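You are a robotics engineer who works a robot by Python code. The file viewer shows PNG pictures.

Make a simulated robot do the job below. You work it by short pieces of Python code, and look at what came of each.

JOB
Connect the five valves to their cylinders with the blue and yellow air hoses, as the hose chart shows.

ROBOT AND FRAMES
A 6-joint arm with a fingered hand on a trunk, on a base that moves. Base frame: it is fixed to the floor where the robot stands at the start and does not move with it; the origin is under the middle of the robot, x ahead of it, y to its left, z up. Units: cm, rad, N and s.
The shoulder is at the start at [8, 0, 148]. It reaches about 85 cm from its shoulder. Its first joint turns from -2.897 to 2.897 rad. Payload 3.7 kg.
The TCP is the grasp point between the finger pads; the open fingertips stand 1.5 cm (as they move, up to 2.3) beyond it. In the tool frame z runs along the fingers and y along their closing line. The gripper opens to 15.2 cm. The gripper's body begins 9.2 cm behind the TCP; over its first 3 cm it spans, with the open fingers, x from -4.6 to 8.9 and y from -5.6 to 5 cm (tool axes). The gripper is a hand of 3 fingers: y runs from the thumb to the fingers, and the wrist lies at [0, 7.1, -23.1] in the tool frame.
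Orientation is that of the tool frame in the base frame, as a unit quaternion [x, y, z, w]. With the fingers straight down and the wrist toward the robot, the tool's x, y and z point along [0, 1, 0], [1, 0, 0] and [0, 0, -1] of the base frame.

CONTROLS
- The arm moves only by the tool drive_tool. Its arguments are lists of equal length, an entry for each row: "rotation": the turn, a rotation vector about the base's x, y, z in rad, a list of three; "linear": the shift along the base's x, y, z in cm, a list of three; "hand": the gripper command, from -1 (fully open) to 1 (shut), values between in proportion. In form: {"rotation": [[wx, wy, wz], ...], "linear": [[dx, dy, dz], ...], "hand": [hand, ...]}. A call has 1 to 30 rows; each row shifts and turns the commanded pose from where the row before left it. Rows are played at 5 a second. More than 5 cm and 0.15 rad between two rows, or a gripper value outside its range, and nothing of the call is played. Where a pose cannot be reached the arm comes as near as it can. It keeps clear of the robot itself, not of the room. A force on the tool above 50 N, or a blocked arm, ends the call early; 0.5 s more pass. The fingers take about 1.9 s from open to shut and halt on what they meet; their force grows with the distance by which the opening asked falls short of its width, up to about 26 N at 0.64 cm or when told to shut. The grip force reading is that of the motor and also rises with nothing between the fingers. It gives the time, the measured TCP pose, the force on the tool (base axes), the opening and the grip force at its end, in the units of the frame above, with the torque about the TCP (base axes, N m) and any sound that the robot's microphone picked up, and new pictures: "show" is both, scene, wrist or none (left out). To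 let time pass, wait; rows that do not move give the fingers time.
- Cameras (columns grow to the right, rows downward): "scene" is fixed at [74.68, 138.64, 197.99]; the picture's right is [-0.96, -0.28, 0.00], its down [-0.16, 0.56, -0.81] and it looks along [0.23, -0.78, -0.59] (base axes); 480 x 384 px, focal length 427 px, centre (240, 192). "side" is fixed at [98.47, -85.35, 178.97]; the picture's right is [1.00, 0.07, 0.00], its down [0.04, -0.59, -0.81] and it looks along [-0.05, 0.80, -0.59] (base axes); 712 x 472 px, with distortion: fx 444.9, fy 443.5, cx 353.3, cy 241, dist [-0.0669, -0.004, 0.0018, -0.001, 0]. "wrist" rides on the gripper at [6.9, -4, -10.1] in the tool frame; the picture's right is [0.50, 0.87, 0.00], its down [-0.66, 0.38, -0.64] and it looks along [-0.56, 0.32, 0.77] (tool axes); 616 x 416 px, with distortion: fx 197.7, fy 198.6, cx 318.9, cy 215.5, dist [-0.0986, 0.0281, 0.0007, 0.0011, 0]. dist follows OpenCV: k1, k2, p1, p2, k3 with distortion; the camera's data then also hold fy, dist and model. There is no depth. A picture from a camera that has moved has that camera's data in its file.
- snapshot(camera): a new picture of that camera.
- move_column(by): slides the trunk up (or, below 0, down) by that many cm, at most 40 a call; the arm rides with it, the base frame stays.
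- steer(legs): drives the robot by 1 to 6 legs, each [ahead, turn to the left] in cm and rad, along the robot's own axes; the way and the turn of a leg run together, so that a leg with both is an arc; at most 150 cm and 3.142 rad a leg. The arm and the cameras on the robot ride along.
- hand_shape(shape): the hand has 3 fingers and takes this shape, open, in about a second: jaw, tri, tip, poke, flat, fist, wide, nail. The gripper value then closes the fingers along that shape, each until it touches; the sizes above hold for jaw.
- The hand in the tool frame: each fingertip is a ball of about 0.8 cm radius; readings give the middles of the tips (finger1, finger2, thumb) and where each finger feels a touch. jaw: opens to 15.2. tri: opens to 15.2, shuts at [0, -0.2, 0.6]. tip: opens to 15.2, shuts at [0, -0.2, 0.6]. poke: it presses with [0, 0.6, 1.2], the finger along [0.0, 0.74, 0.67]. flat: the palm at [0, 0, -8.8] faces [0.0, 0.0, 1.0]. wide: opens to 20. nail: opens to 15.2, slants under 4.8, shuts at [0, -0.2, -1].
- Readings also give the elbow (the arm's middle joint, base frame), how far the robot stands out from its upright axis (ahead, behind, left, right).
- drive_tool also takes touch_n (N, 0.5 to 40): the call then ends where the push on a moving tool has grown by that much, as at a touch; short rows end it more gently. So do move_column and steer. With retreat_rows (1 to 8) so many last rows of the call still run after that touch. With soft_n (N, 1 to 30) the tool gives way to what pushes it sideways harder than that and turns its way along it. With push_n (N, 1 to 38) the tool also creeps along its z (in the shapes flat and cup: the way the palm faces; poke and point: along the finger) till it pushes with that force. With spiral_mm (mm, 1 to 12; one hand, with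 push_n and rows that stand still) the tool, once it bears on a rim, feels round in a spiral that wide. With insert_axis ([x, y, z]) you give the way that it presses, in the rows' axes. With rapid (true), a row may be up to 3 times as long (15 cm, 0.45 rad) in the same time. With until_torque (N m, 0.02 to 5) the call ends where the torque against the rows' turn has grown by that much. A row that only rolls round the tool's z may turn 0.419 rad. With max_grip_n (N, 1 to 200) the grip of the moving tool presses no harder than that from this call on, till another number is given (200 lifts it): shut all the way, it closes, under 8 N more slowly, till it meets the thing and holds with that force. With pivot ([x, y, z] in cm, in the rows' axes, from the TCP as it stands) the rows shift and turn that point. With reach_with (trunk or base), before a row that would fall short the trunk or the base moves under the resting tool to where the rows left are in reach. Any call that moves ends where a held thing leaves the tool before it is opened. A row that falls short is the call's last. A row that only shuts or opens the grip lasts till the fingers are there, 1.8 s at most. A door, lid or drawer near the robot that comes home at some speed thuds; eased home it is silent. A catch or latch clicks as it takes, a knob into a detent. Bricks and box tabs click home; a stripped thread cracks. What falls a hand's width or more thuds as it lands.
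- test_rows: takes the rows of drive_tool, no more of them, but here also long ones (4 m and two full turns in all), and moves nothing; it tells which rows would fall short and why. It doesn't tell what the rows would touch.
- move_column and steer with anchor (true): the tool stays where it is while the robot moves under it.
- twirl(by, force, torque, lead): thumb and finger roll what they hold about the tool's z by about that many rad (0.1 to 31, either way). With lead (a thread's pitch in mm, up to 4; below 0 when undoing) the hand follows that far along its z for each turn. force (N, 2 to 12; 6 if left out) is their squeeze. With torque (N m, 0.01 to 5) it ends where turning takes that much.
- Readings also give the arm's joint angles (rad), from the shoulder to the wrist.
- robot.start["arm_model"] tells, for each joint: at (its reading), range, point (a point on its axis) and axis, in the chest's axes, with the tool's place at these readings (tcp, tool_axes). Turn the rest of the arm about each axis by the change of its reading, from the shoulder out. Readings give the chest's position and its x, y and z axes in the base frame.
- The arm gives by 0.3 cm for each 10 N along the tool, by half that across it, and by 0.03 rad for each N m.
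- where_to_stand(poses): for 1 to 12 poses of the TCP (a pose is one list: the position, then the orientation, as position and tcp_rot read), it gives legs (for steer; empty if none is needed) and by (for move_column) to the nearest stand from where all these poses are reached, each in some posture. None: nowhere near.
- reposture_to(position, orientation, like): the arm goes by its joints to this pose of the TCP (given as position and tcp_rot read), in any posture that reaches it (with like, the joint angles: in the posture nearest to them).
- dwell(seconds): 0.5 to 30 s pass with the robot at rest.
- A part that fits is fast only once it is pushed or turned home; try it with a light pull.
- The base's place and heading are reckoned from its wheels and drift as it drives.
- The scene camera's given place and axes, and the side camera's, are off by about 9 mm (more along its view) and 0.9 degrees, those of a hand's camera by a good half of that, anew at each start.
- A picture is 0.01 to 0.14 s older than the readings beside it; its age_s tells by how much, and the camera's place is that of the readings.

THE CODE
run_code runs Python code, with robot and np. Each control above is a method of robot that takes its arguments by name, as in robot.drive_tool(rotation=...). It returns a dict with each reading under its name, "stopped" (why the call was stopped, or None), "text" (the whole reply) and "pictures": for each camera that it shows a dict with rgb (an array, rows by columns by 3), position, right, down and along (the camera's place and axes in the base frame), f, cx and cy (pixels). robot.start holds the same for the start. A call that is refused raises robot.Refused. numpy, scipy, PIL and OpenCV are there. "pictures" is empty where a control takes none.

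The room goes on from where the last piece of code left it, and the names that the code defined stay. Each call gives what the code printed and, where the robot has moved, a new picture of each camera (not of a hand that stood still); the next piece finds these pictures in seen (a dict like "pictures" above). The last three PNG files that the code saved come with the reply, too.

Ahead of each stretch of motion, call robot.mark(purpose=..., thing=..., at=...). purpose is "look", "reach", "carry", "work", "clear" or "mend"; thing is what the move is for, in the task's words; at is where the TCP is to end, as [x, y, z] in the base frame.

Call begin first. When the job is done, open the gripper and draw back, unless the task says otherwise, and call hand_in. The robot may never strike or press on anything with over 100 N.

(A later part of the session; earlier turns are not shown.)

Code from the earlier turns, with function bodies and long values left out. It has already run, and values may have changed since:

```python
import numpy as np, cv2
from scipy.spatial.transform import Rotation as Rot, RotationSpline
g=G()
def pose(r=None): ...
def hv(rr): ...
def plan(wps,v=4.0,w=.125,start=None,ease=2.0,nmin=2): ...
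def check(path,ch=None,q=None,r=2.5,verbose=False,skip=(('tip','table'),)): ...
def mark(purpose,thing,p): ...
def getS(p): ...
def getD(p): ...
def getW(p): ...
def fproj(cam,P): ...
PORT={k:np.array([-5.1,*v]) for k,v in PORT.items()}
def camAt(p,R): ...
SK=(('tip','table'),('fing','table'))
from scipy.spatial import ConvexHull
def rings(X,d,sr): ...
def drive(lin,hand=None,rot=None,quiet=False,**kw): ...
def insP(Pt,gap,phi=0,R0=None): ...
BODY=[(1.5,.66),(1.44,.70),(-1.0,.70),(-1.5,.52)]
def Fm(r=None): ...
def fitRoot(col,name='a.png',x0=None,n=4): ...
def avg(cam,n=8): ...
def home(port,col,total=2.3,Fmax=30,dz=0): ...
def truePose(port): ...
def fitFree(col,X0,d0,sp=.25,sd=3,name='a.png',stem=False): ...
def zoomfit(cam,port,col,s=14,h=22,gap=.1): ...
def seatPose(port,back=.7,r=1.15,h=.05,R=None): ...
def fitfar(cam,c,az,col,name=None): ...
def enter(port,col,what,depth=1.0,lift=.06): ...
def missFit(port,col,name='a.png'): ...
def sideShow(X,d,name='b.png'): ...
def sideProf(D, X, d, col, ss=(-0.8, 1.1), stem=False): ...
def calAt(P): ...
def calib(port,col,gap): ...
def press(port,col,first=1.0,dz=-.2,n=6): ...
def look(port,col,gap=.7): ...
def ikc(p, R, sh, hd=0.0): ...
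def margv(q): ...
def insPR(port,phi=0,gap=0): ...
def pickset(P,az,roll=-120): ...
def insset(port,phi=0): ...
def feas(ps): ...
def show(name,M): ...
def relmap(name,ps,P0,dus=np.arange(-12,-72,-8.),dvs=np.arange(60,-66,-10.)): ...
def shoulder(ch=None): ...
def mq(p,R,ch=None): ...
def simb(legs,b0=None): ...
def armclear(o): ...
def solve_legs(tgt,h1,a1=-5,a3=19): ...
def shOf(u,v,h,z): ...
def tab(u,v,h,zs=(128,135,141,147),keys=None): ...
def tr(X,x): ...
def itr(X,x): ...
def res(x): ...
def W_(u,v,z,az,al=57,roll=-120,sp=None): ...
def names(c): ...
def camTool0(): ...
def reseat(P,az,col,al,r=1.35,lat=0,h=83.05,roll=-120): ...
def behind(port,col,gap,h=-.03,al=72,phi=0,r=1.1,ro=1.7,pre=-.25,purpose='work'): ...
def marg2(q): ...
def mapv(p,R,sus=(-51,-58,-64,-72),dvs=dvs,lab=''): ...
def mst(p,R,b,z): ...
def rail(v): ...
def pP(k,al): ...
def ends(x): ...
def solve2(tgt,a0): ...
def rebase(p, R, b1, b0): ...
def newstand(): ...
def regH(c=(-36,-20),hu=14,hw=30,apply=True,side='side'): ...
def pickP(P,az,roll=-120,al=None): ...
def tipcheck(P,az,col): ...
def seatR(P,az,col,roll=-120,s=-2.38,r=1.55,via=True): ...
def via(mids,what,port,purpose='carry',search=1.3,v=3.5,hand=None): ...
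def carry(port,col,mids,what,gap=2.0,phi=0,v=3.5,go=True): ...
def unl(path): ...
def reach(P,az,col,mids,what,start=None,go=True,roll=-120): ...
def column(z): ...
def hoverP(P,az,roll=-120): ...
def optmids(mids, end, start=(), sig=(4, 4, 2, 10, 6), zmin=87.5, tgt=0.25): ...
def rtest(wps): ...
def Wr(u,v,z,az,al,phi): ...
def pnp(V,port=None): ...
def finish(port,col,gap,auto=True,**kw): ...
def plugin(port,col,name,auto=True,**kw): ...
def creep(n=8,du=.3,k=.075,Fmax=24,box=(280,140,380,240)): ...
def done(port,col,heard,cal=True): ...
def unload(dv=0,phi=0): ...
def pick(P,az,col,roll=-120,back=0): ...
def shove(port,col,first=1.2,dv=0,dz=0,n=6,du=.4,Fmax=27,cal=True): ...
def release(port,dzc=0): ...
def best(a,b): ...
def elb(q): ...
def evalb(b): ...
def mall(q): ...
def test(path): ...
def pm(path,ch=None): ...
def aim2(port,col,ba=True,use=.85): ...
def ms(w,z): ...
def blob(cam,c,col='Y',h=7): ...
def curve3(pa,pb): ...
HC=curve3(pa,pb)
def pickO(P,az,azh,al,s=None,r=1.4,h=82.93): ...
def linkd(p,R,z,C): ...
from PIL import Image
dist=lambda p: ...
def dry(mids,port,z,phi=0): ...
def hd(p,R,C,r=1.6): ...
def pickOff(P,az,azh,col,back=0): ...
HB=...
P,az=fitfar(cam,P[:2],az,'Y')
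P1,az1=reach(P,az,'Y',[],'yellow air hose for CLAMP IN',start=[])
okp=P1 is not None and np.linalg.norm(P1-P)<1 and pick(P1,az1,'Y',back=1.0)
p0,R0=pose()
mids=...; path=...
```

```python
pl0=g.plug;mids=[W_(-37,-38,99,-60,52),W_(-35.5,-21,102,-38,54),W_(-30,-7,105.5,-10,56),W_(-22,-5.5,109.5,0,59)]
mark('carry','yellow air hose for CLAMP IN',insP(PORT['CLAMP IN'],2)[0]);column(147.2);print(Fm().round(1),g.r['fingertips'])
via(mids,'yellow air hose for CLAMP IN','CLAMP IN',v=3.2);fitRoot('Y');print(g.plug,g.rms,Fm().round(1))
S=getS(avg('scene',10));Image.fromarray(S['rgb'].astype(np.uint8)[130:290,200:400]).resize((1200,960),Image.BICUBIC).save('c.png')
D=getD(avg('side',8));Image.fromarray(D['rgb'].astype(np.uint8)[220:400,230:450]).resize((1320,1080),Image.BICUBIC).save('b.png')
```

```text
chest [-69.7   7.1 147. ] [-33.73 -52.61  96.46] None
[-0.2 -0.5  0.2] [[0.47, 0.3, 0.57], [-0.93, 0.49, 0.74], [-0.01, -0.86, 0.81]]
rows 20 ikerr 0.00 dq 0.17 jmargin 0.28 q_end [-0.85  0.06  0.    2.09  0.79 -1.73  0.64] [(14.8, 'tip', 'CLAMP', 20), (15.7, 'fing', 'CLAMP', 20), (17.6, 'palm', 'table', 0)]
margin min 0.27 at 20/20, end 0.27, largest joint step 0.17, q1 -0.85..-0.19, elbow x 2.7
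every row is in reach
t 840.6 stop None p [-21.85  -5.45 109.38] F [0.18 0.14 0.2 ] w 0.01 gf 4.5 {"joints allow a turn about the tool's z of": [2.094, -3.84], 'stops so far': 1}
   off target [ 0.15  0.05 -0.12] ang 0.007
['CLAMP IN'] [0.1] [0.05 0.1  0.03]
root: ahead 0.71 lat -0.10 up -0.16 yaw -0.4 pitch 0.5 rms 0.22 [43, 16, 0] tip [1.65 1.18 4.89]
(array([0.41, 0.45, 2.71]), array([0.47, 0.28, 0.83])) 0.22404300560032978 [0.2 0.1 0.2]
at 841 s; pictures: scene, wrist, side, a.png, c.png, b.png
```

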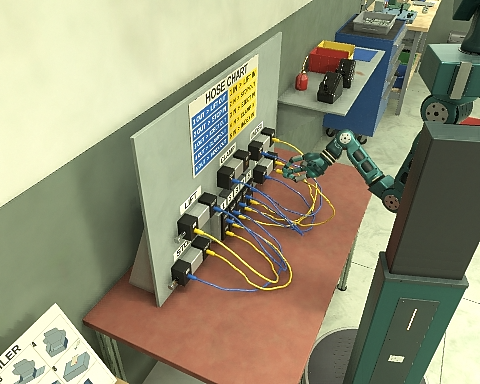

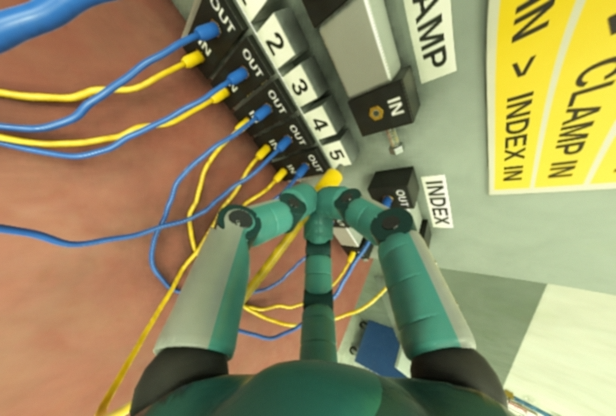

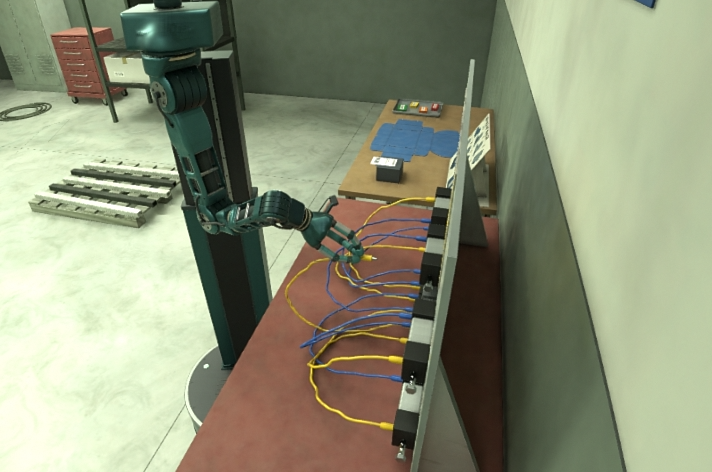

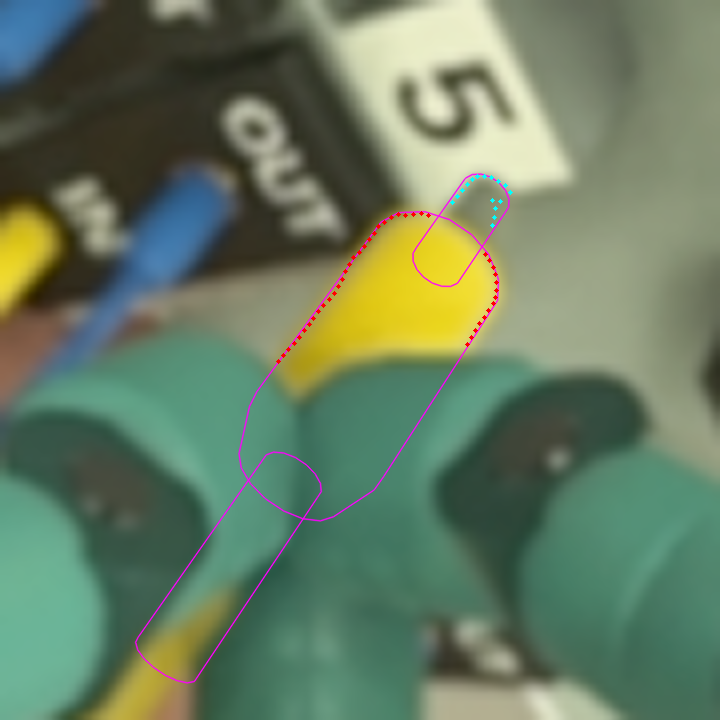

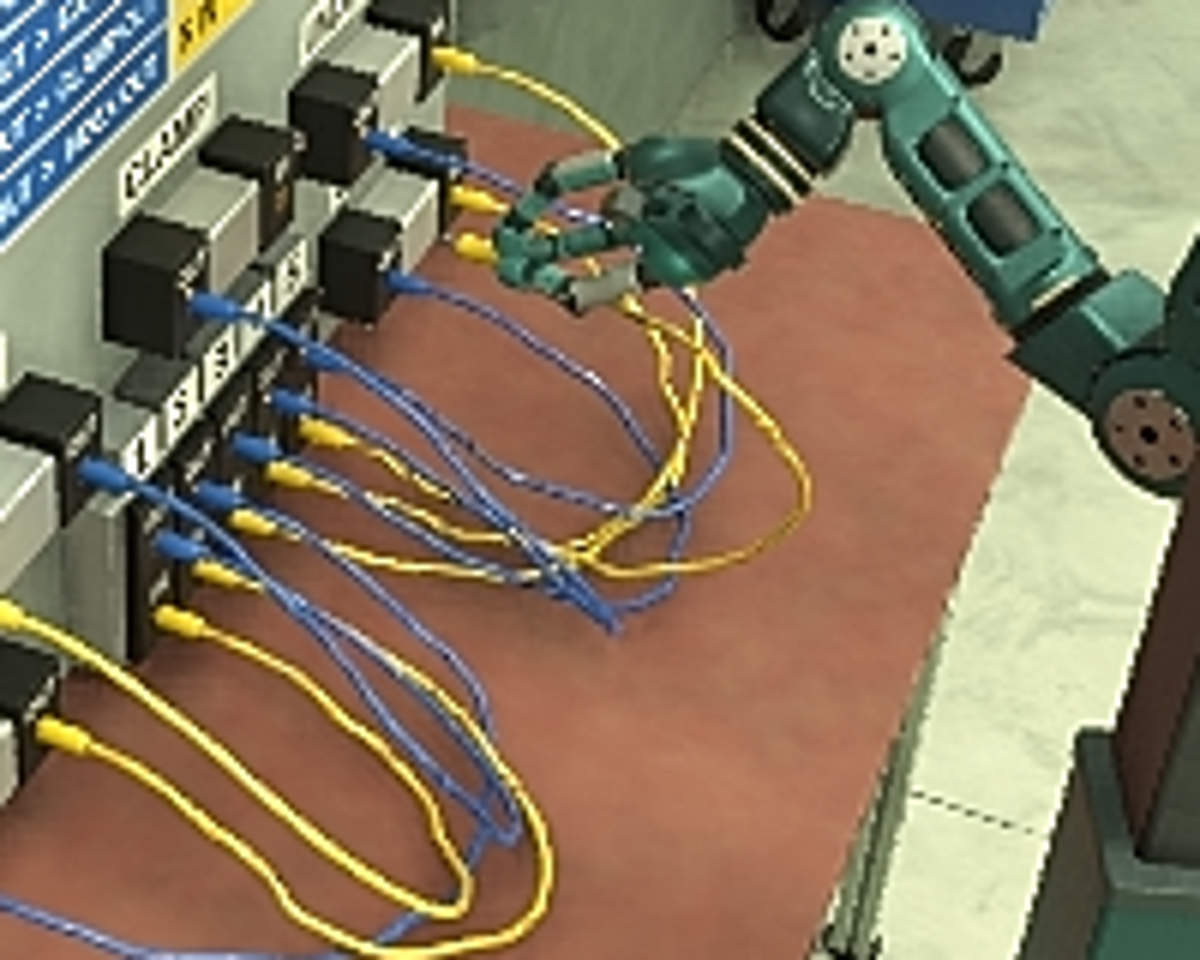

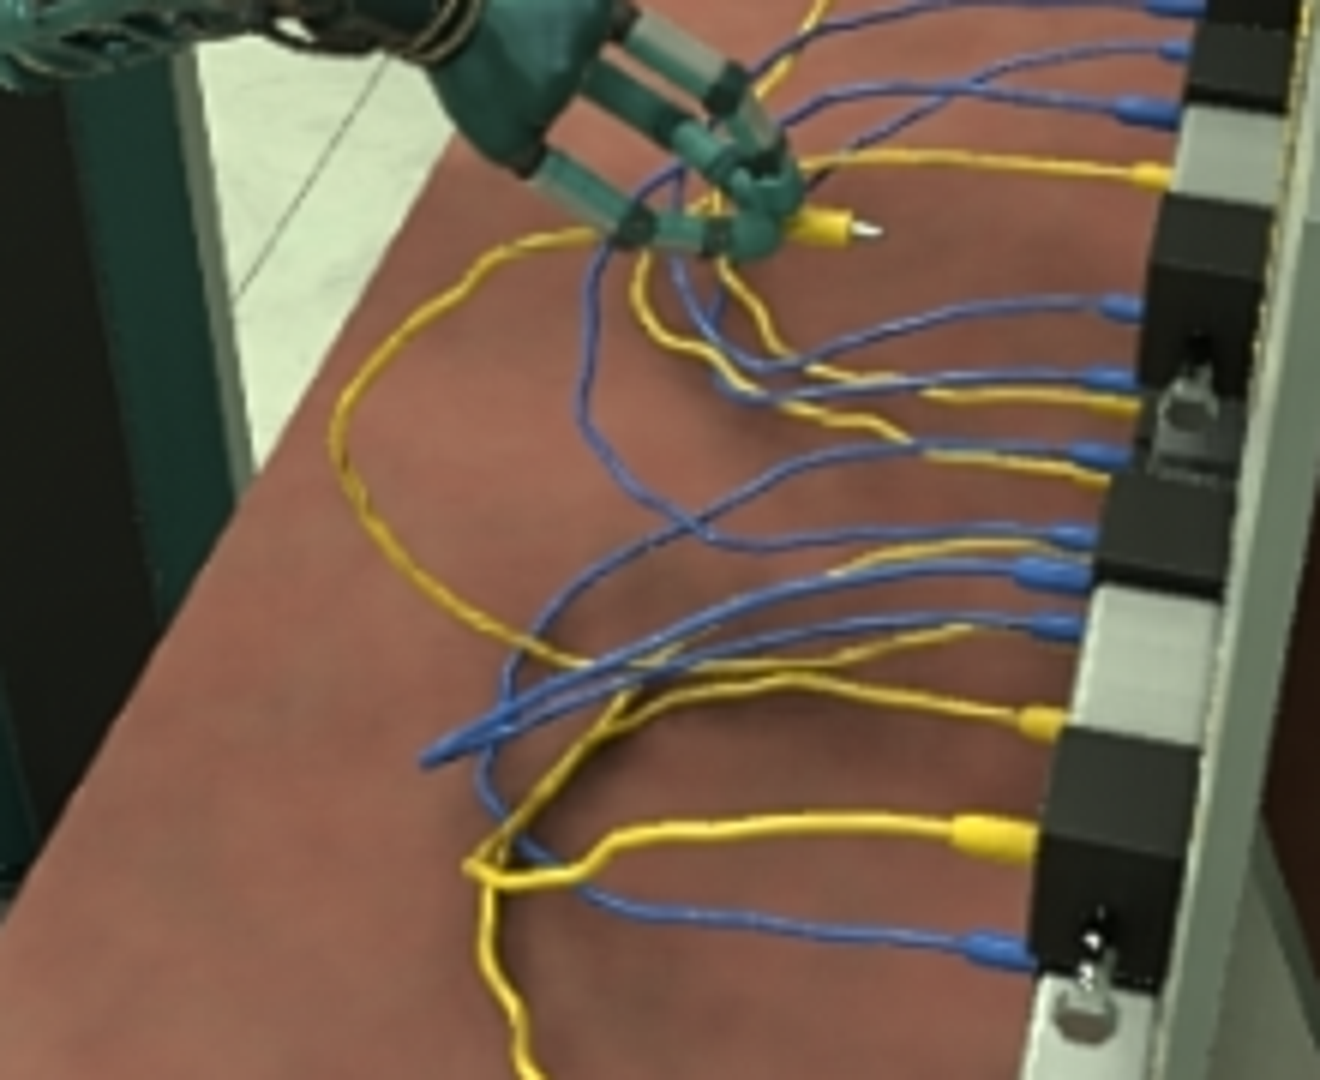

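```python
carry('CLAMP IN','Y',[],'yellow air hose for CLAMP IN',v=3)
```

```text
rows 7 ikerr 0.00 dq 0.09 jmargin 0.27 q_end [-0.93  0.33  0.    1.7   0.74 -1.64  0.63] [(5.1, 'tip', 'CLAMP', 7), (5.9, 'fing', 'CLAMP', 7), (9.4, 'tip', 'valves', 7)]
margin min 0.27 at 1/7, end 0.36, largest joint step 0.09, q1 -0.93..-0.85, elbow x 12.3
every row is in reach
t 842.3 stop None p [-12.41  -6.32 109.05] F [-0.23 -0.35  0.1 ] w 0.01 gf 5.1 {"joints allow a turn about the tool's z of": [2.094, -3.84], 'stops so far': 1}
   off target [-0.07 -0.08  0.17] ang 0.010
[[0.47, 0.3, 0.57], [-0.93, 0.49, 0.74], [-0.01, -0.86, 0.81]]
root: ahead 0.75 lat -0.03 up -0.18 yaw -2.0 pitch 1.2 rms 0.20 [43, 15, 0] tip [1.67 1.25 4.9 ]
['CLAMP IN'] [0.] shift [0.04 0.05 0.01] tip [ -7.25  -6.47 108.09] dir [ 1.   -0.03  0.02] to hole [ 2.15  0.08 -0.23]
side: body -0.05 (108) stem -0.07 (164) cal 0.06 -> -0.12 True
=> e [ 2.05  0.15 -0.14] dir [ 1.   -0.04  0.01]
at 842 s; pictures: scene, wrist, side, a.png, b.png
```

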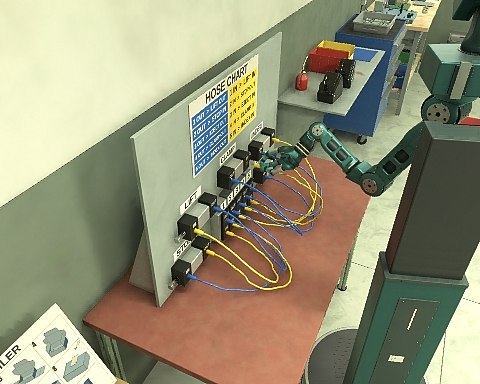

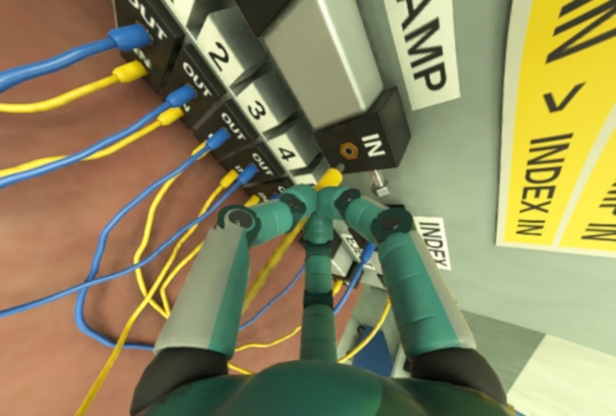

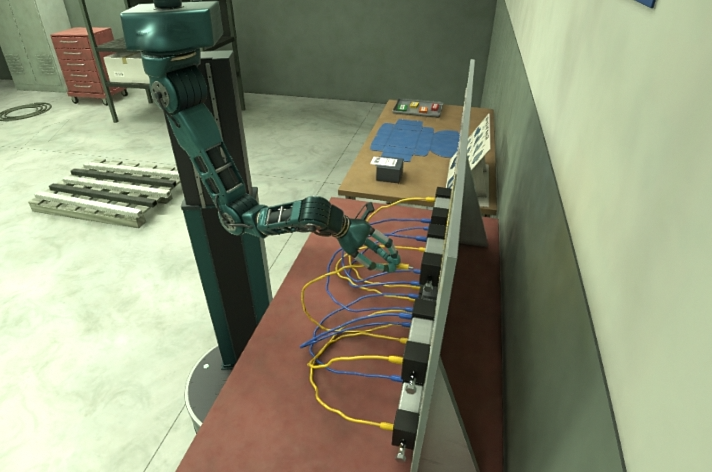

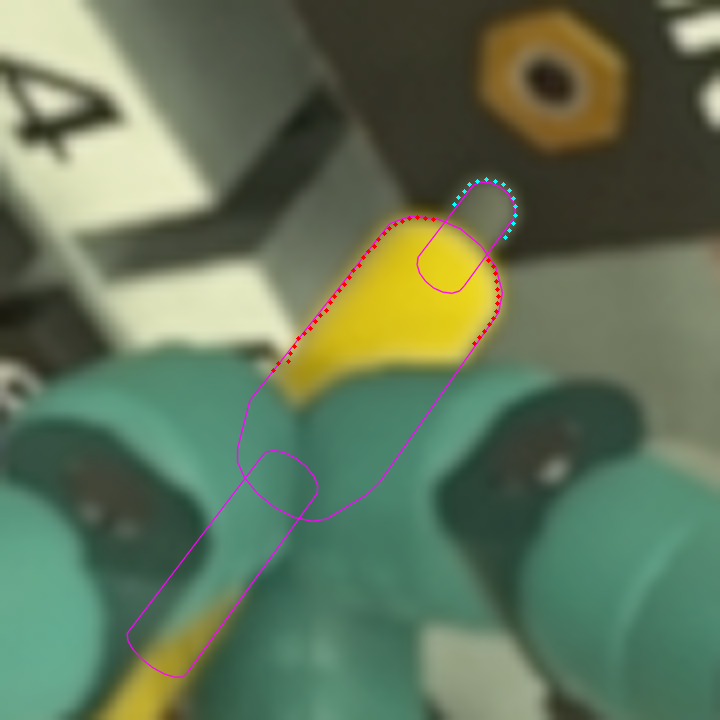

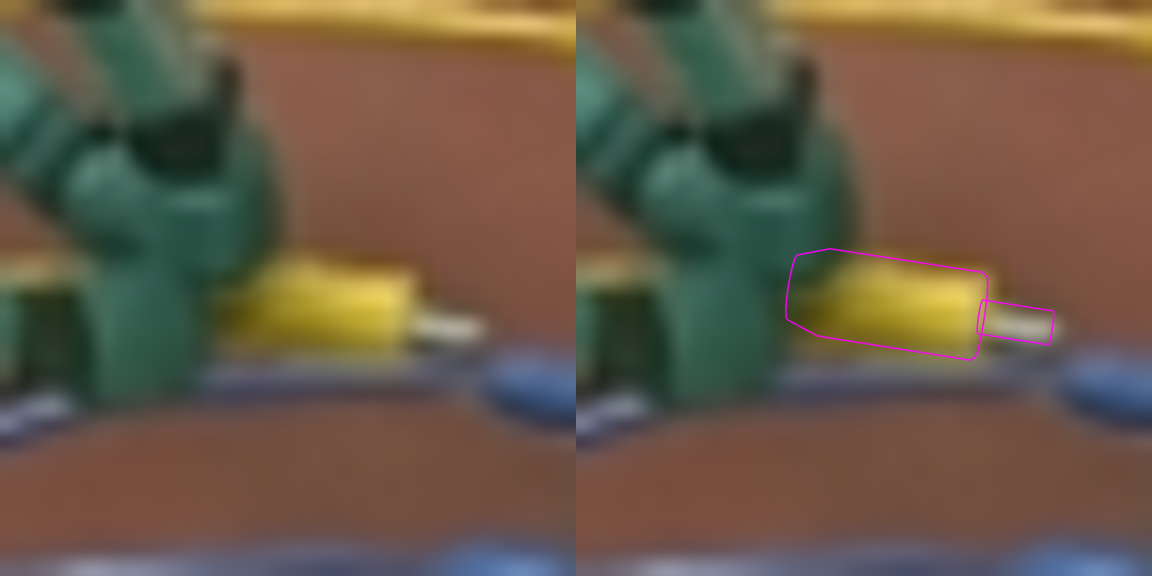

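```python
plugin('CLAMP IN','Y','yellow air hose',al=71)
```

```text
entered F [-4.2 -0.1  0.5] None [[0.47, 0.3, 0.57], [-0.93, 0.49, 0.74], [-0.01, -0.86, 0.81]]
front gap 0.56 [-0.12  0.04] [ 1.8 -0.3] 0
step [-0.43  0.06 -0.56] turn [ 0.01 -0.27 -0.05] (0.66, array([-0.92,  0.27,  0.  ,  1.61,  0.84, -1.34,  0.36]))
[(1.5, 'tip', 'CLAMP'), (2.9, 'fing', 'CLAMP'), (6.8, 'tip', 'panel')]
[-4.88 -0.07  0.64] [-0.6 -0.1  0.3] 0.0 [[1.08, 0.63, 0.59], [-1.07, 0.59, 0.72], [-0.05, -1.03, 0.62]]
free fit [-0.06 -0.15  0.06] [ 0.5 -0.4]
tips rel. rear [[-0.5, 0.07, 1.54], [-0.99, -0.97, -0.28], [-1.06, 0.94, -0.18]] dir [ 1.    0.01 -0.01] rear-port [-3.62 -0.17  0.07] side 0.08 (106) cal 0.06
[ -9.25  -6.35 108.58] [-9.8 -0.3 -0.4] 0.0 [[1.08, 0.63, 0.59], [-0.96, 0.67, 0.56], [0.01, -1.21, 0.67]] [True, True, True] None None
[ -8.69  -6.26 108.54] [-6.8  0.6 -0.5] 0.0 [[1.12, 0.65, 0.67], [-1.08, 0.53, 0.67], [0.0, -1.34, 0.71]] [True, True, True] None None
[ -8.61  -6.36 108.58] [-11.9   0.6  -0.8] 0.1 [[0.99, 0.63, 0.59], [-1.08, 0.53, 0.67], [0.02, -1.24, 0.67]] [True, True, True] None None
[ -8.14  -6.2  108.58] [-11.1   0.6  -0.6] 0.1 [[0.99, 0.63, 0.59], [-1.11, 0.63, 0.62], [0.02, -1.24, 0.67]] [True, True, True] snap None
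front gap -0.02 [-0.04  0.15] [1.7 0.3] 0
side offset in hole 0.07 (39), predicted 0.06
LATCHED CLAMP IN 20 ['1IN', '1OUT', '2IN', '2OUT', '3IN', '3OUT', '4IN', '4OUT', '5IN', '5OUT', 'CLAMP IN', 'CLAMP OUT', 'EJECT IN', 'EJECT OUT', 'INDEX IN', 'INDEX OUT', 'LIFT IN', 'LIFT OUT', 'STOP IN', 'STOP OUT']
at 852 s; pictures: scene, wrist, side, a.png, c.png, b.png
```

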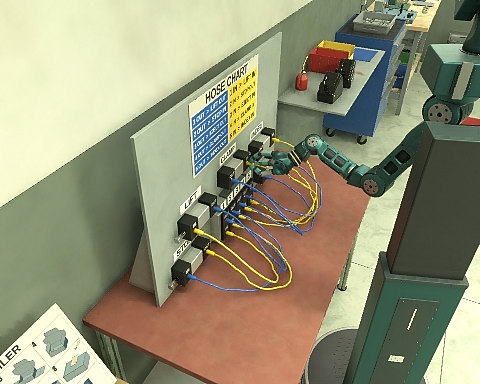

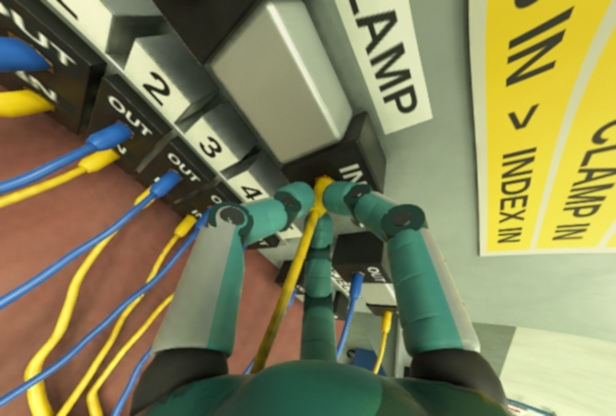

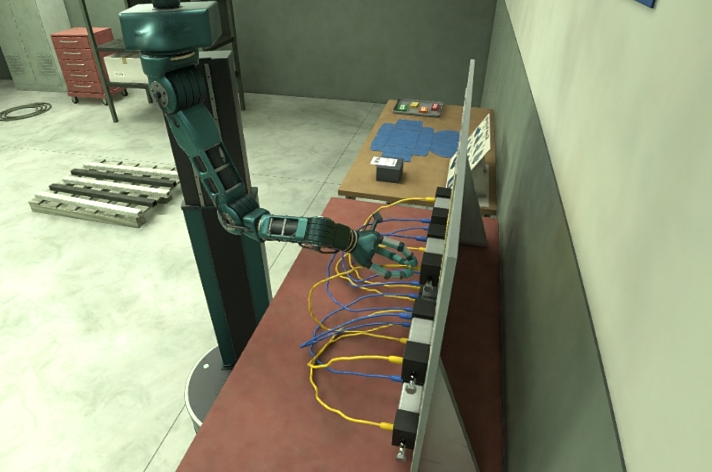

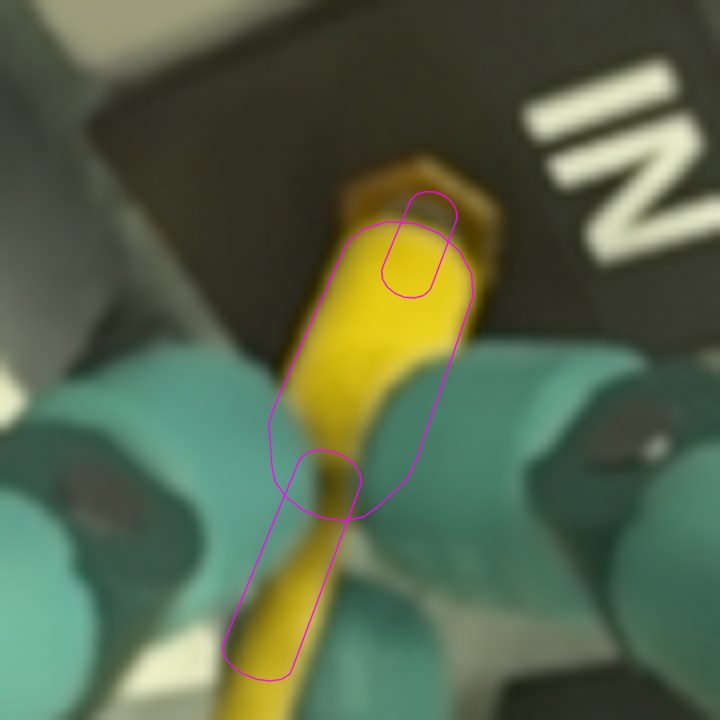

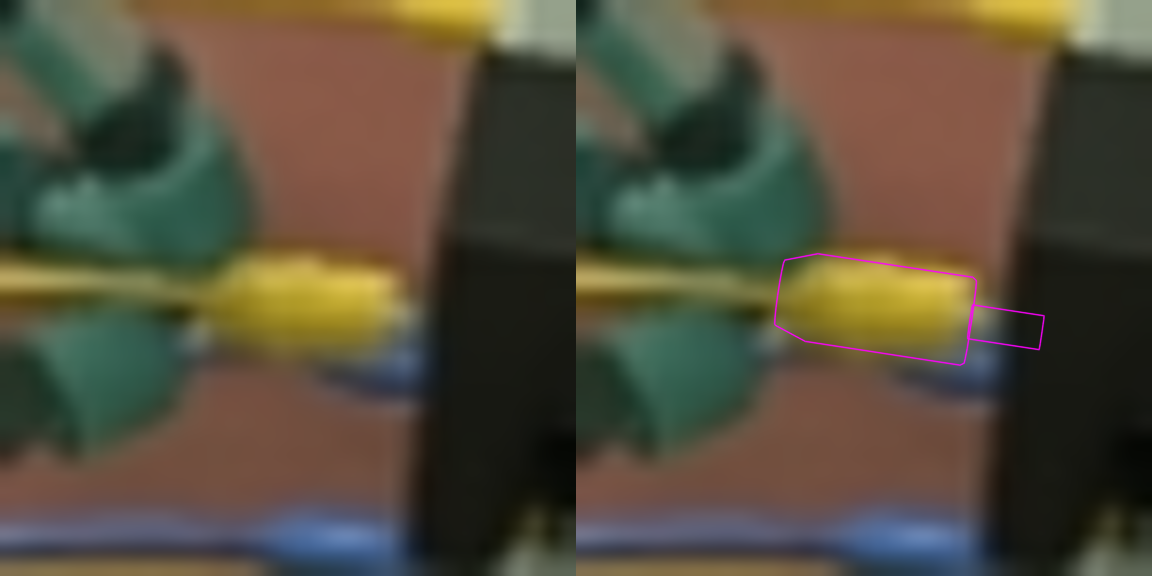

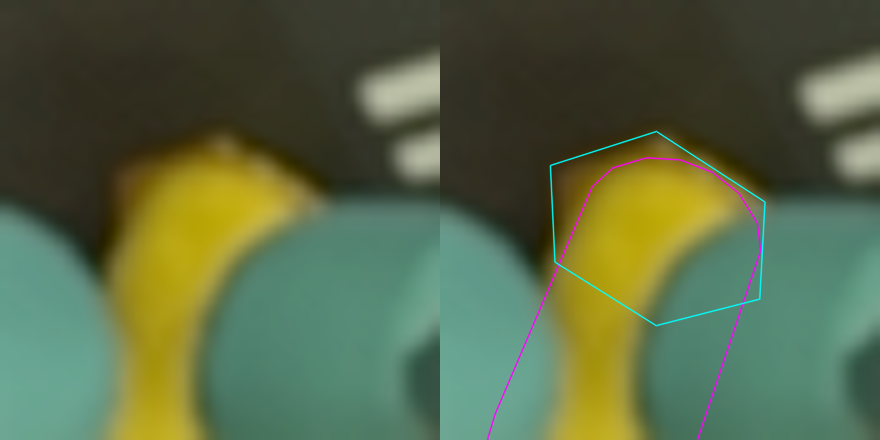

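```python
ks=list(PORT);X=np.array([PORT[k] for k in ks]);best_=[]
for u in (-28,-32,-36):
  for v in (-12,-6,0,6,12):
    for z in (118,122,126):
      for a in (-10,0,10,20):
        for al in (66,76,86):
            p,R=W_(u,v,z,a,al);m=float(ms((p,R),147)[0])
            if m<.15: continue
            c=camAt(p,R);uv=fproj(c,X);ins=((uv[:,0]>5)&(uv[:,0]<611)&(uv[:,1]>5)&(uv[:,1]<340)).sum();best_.append((ins,m,u,v,z,a,al))
best_.sort(reverse=True);print(best_[:12])
```

```text
[(np.int64(20), 0.23, -28, 0, 118, 20, 86), (np.int64(20), 0.19, -28, 12, 118, 10, 86), (np.int64(20), 0.19, -28, 6, 118, 20, 76), (np.int64(20), 0.18, -28, 12, 118, 0, 86), (np.int64(20), 0.18, -28, 0, 122, 20, 86), (np.int64(20), 0.17, -32, 6, 118, 20, 86), (np.int64(20), 0.15, -32, 0, 118, 20, 86), (np.int64(19), 0.27, -28, 6, 118, 20, 86), (np.int64(19), 0.19, -28, 6, 118, 10, 86), (np.int64(19), 0.16, -28, 12, 118, 20, 76), (np.int64(19), 0.15, -28, 6, 122, 20, 86), (np.int64(18), 0.27, -28, -6, 118, 10, 86)]
at 852 s; pictures: none, as the robot has not moved
```

```python
path=plan(unload()+[W_(-18,-4.5,116.5,5,75),W_(-28,0,119,19,85)],w=.125);check(path,r=2.5,skip=SK);ok=test(path);assert ok
Pp=np.array(path[0]);n=len(Pp)-1;hs=[hv(1.8) if z<113 else -1. for z in Pp[1:,2]];print(hs,Pp.round(1))
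path=unl(path);Pp=np.array(path[0]);Rr=np.array(path[1])
lin=np.diff(Pp,axis=0);rot=np.array([Rot.from_matrix(b@a.T).as_rotvec() for a,b in zip(Rr[:-1],Rr[1:])])
mark('clear','yellow air hose in CLAMP IN',Pp[-1]);r=drive(np.r_[lin,np.zeros((2,3))],rot=np.r_[rot,np.zeros((2,3))],hand=hs+[-1.,-1.],max_grip_n=12)
W=getW(avg('wrist',4));Image.fromarray(W['rgb'].astype(np.uint8)).resize((1540,1040),Image.BICUBIC).rotate(90,expand=True).save('a.png')
S=getS(avg('scene',16));Image.fromarray(S['rgb'].astype(np.uint8)[70:310,150:350]).resize((1200,1440),Image.BICUBIC).save('b.png')
D=getD(avg('side',12));Image.fromarray(D['rgb'].astype(np.uint8)[180:450,280:470]).resize((1140,1620),Image.BICUBIC).save('c.png')
```

```text
rows 10 ikerr 0.00 dq 0.16 jmargin 0.23 q_end [-0.67 -0.1   0.    2.27  1.23 -1.78  0.2 ] [(0.7, 'tip', 'CLAMP', 0), (2.2, 'fing', 'CLAMP', 0), (6.0, 'tip', 'panel', 0)]
margin min 0.23 at 10/10, end 0.23, largest joint step 0.16, q1 -0.94..-0.67, elbow x 8.0
every row is in reach
[0.736842105263158, 0.736842105263158, 0.736842105263158, 0.736842105263158, -1.0, -1.0, -1.0, -1.0, -1.0, -1.0] [[ -8.1  -6.2 108.6]
 [ -8.3  -6.2 108.6]
 [ -8.9  -6.2 108.7]
 [ -9.9  -6.2 110.6]
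 [-11.5  -6.1 112.8]
 [-14.7  -5.4 114.9]
 [-18.1  -4.5 116.5]
 [-21.4  -3.3 117.7]
 [-24.6  -1.8 118.5]
 [-27.2  -0.5 118.9]
 [-28.   -0.  119. ]]
t 854.5 stop None p [-27.9   -0.09 118.94] F [-0.12  0.08 -0.4 ] w 15.03 gf 0.1 {'mean force': [0.23, 0.15, 0.11], "joints allow a turn about the tool's z of": [2.618, -2.967], 'stops so far': 1}
at 855 s; pictures: scene, wrist, side, a.png, b.png, c.png
```

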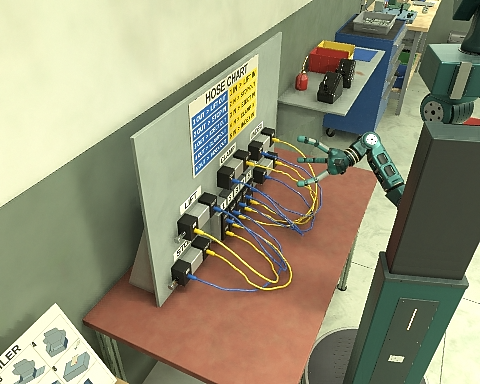

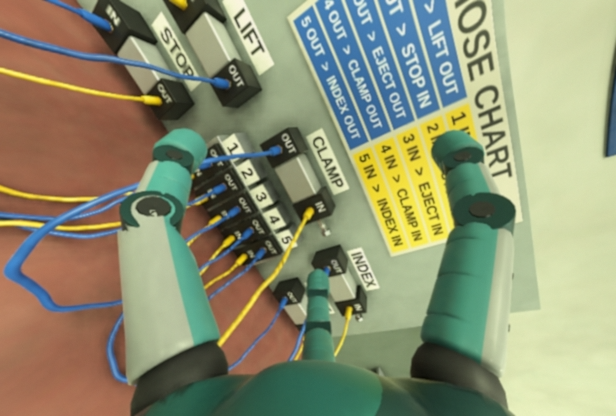

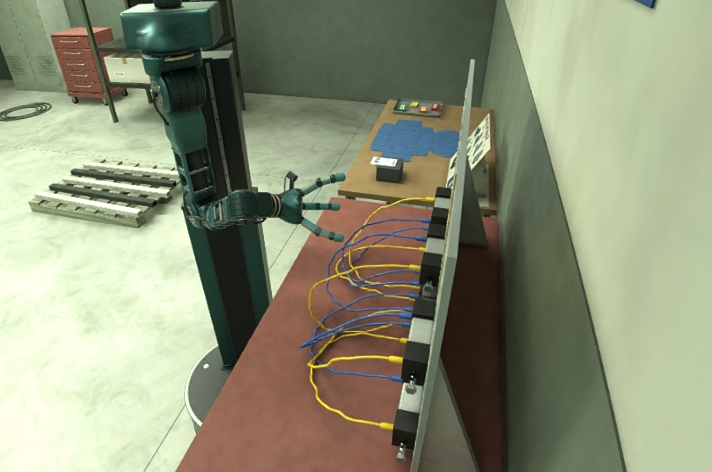

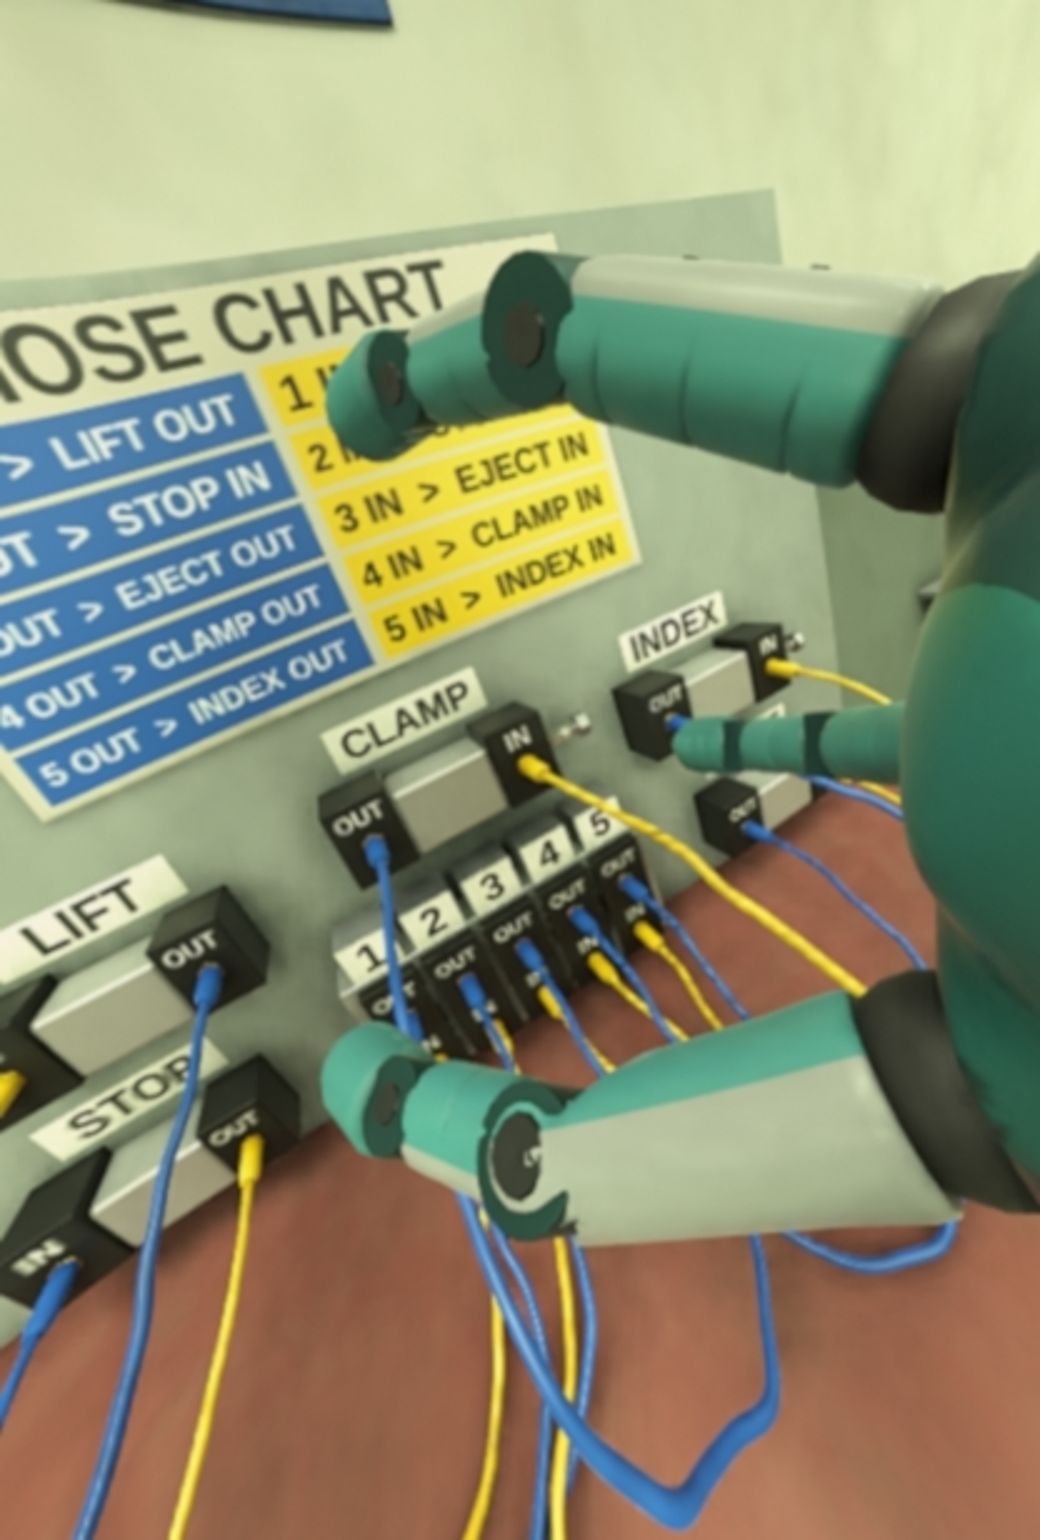

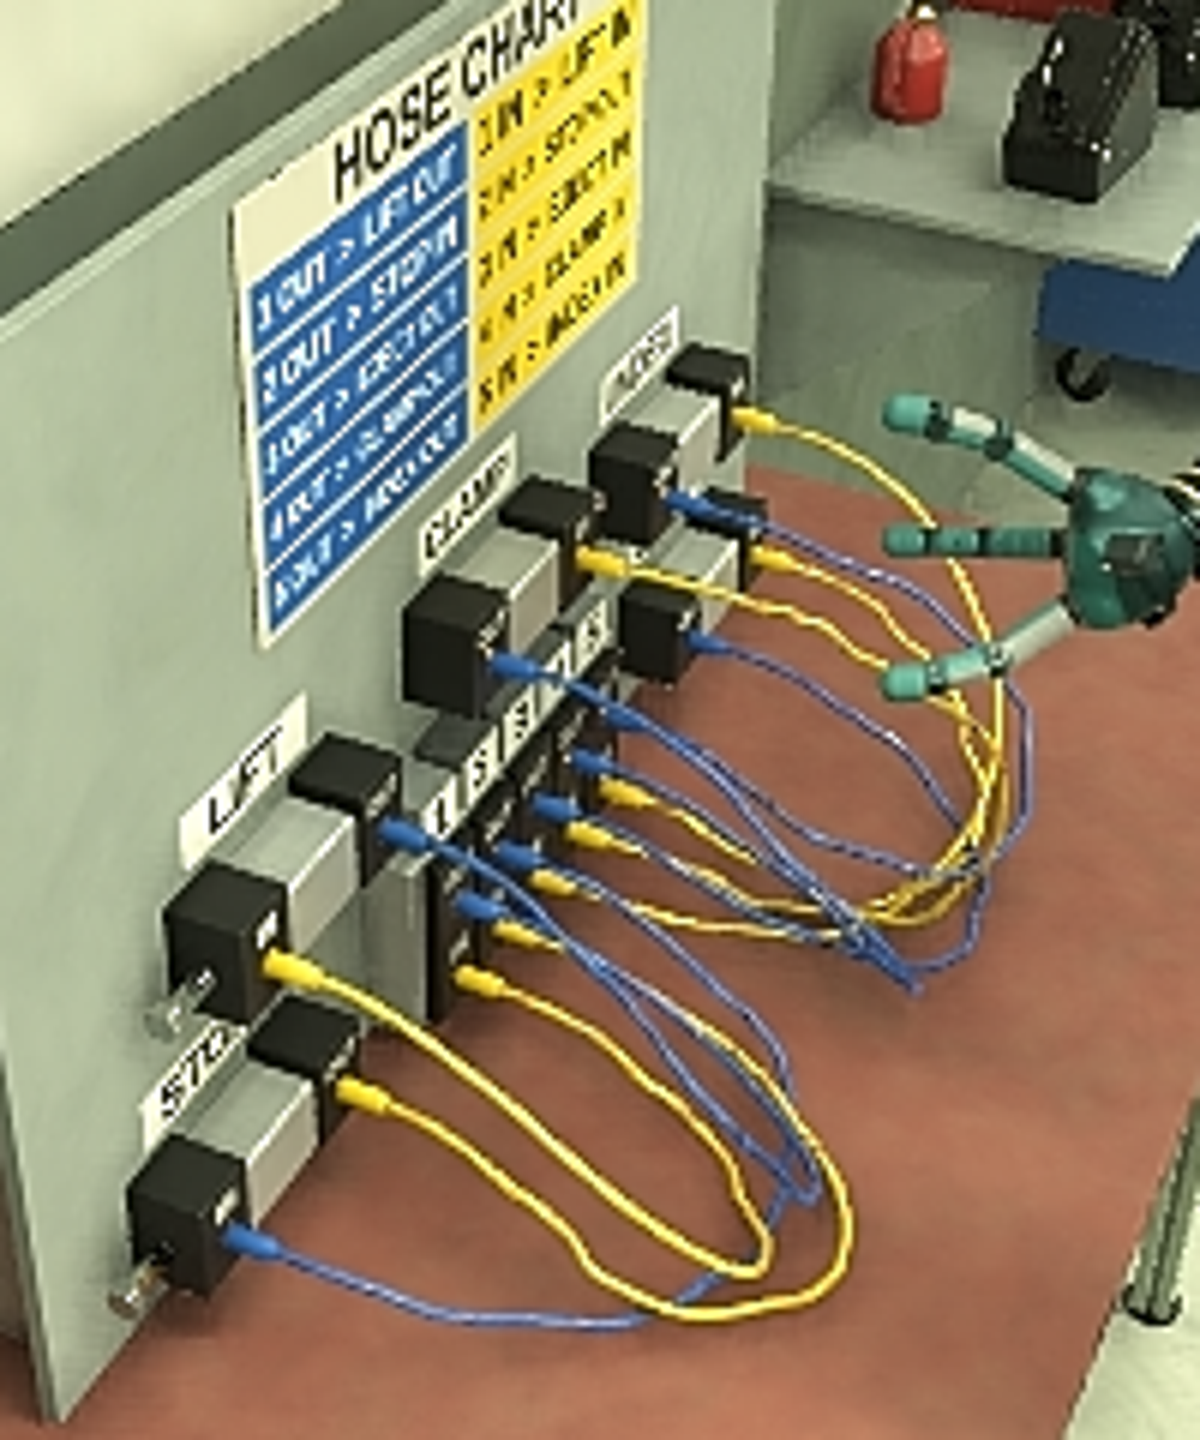

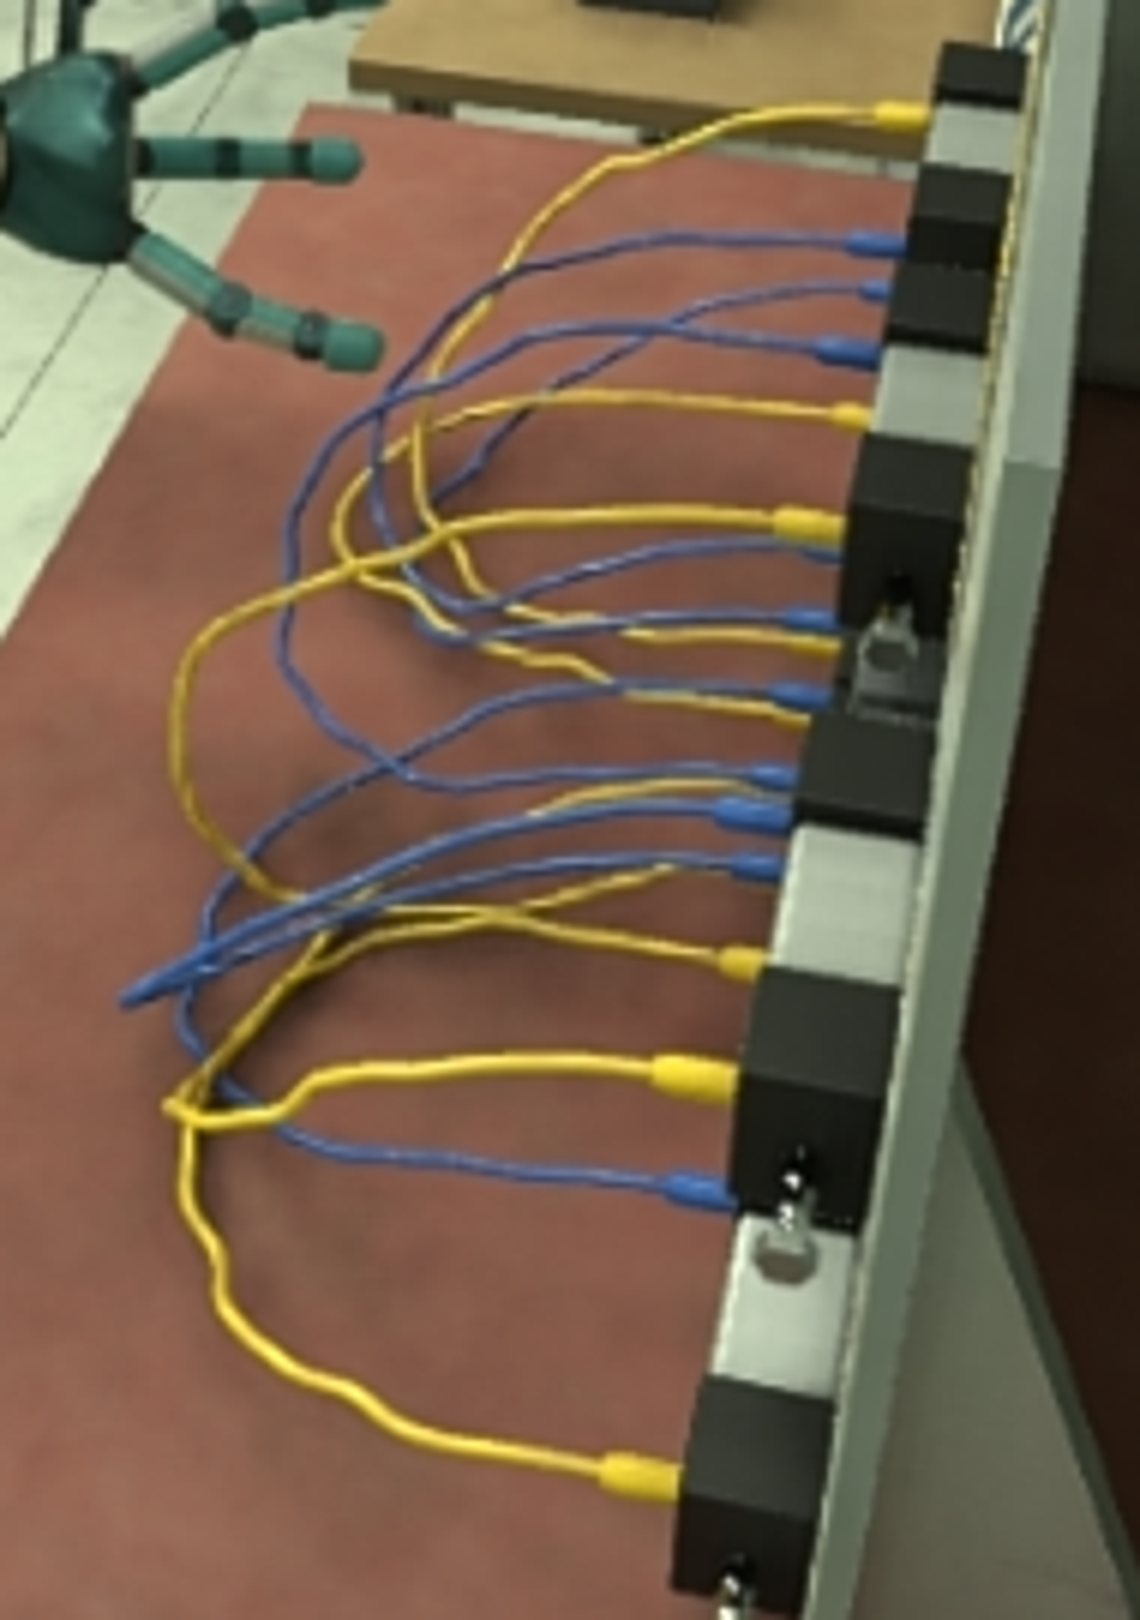

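```python
D=getD(avg('side',24));S=getS(avg('scene',30))
from PIL import ImageDraw
def tile(cam,k,h=11,sc=10):
    X=PORT[k]-np.array([1.4,0,0]);d=np.array([1.,0,0]);uv=fproj(cam,rings(X,d,BODY));c=np.round(uv.mean(0)).astype(int)
    im=Image.fromarray(np.clip(cam['rgb'],0,255).astype(np.uint8)[c[1]-h//2-2:c[1]+h//2+3,c[0]-h:c[0]+h+1]);im=im.resize((im.width*sc,im.height*sc),Image.BICUBIC)
    hl=ConvexHull(uv);pts=(uv[hl.vertices]-[c[0]-h,c[1]-h//2-2]+.5)*sc;dr=ImageDraw.Draw(im);dr.polygon([tuple(p) for p in pts],outline=(255,0,255));dr.text((3,3),k,fill=(255,255,255));return np.array(im)
print(BODY)
for cam,nm in ((D,'a.png'),(S,'b.png')):
    T_=[tile(cam,k) for k in sorted(PORT)];Image.fromarray(np.vstack([np.hstack(T_[i*5:i*5+5]) for i in range(4)])).save(nm)
```

```text
[(1.5, 0.66), (1.44, 0.7), (-1.0, 0.7), (-1.5, 0.52)]
at 855 s; pictures: a.png, b.png
```

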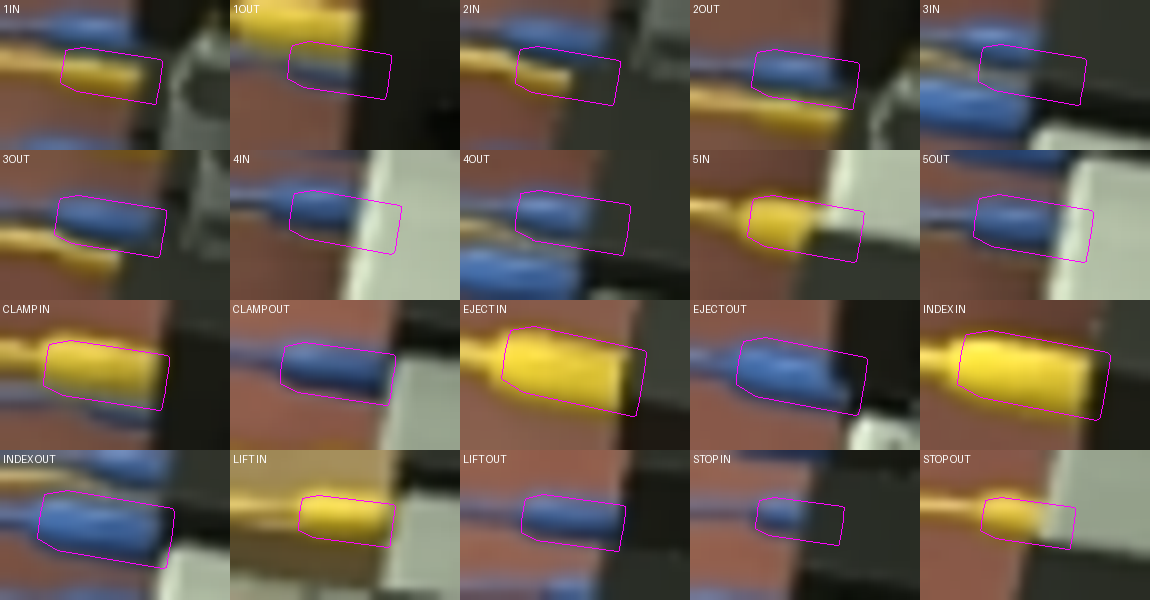

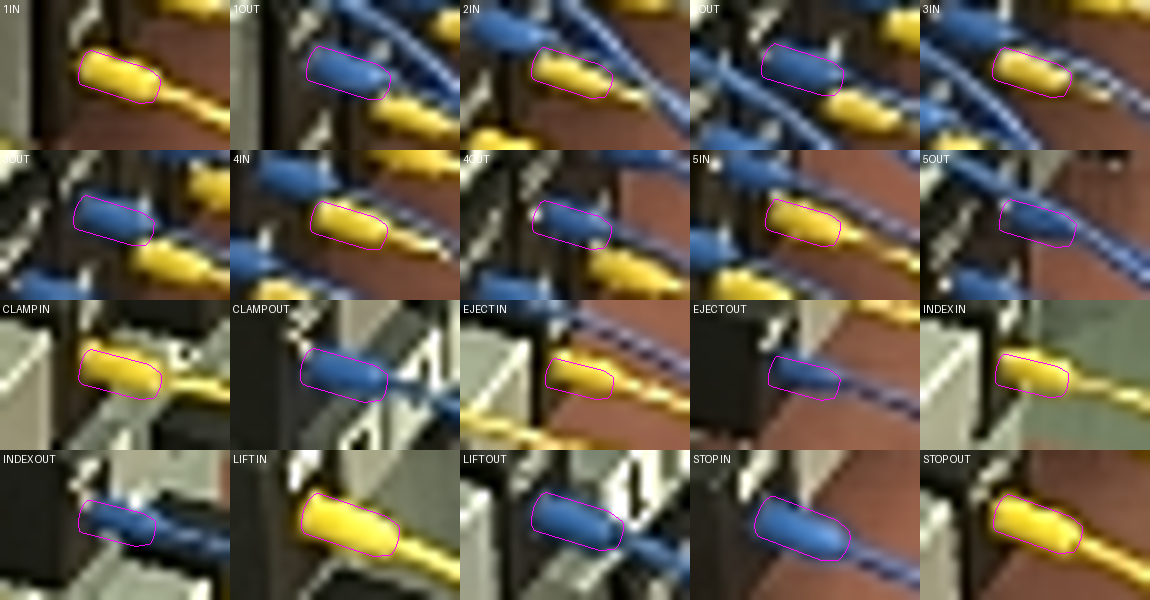

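Request:
hand_in()

```text
Handed in.
```

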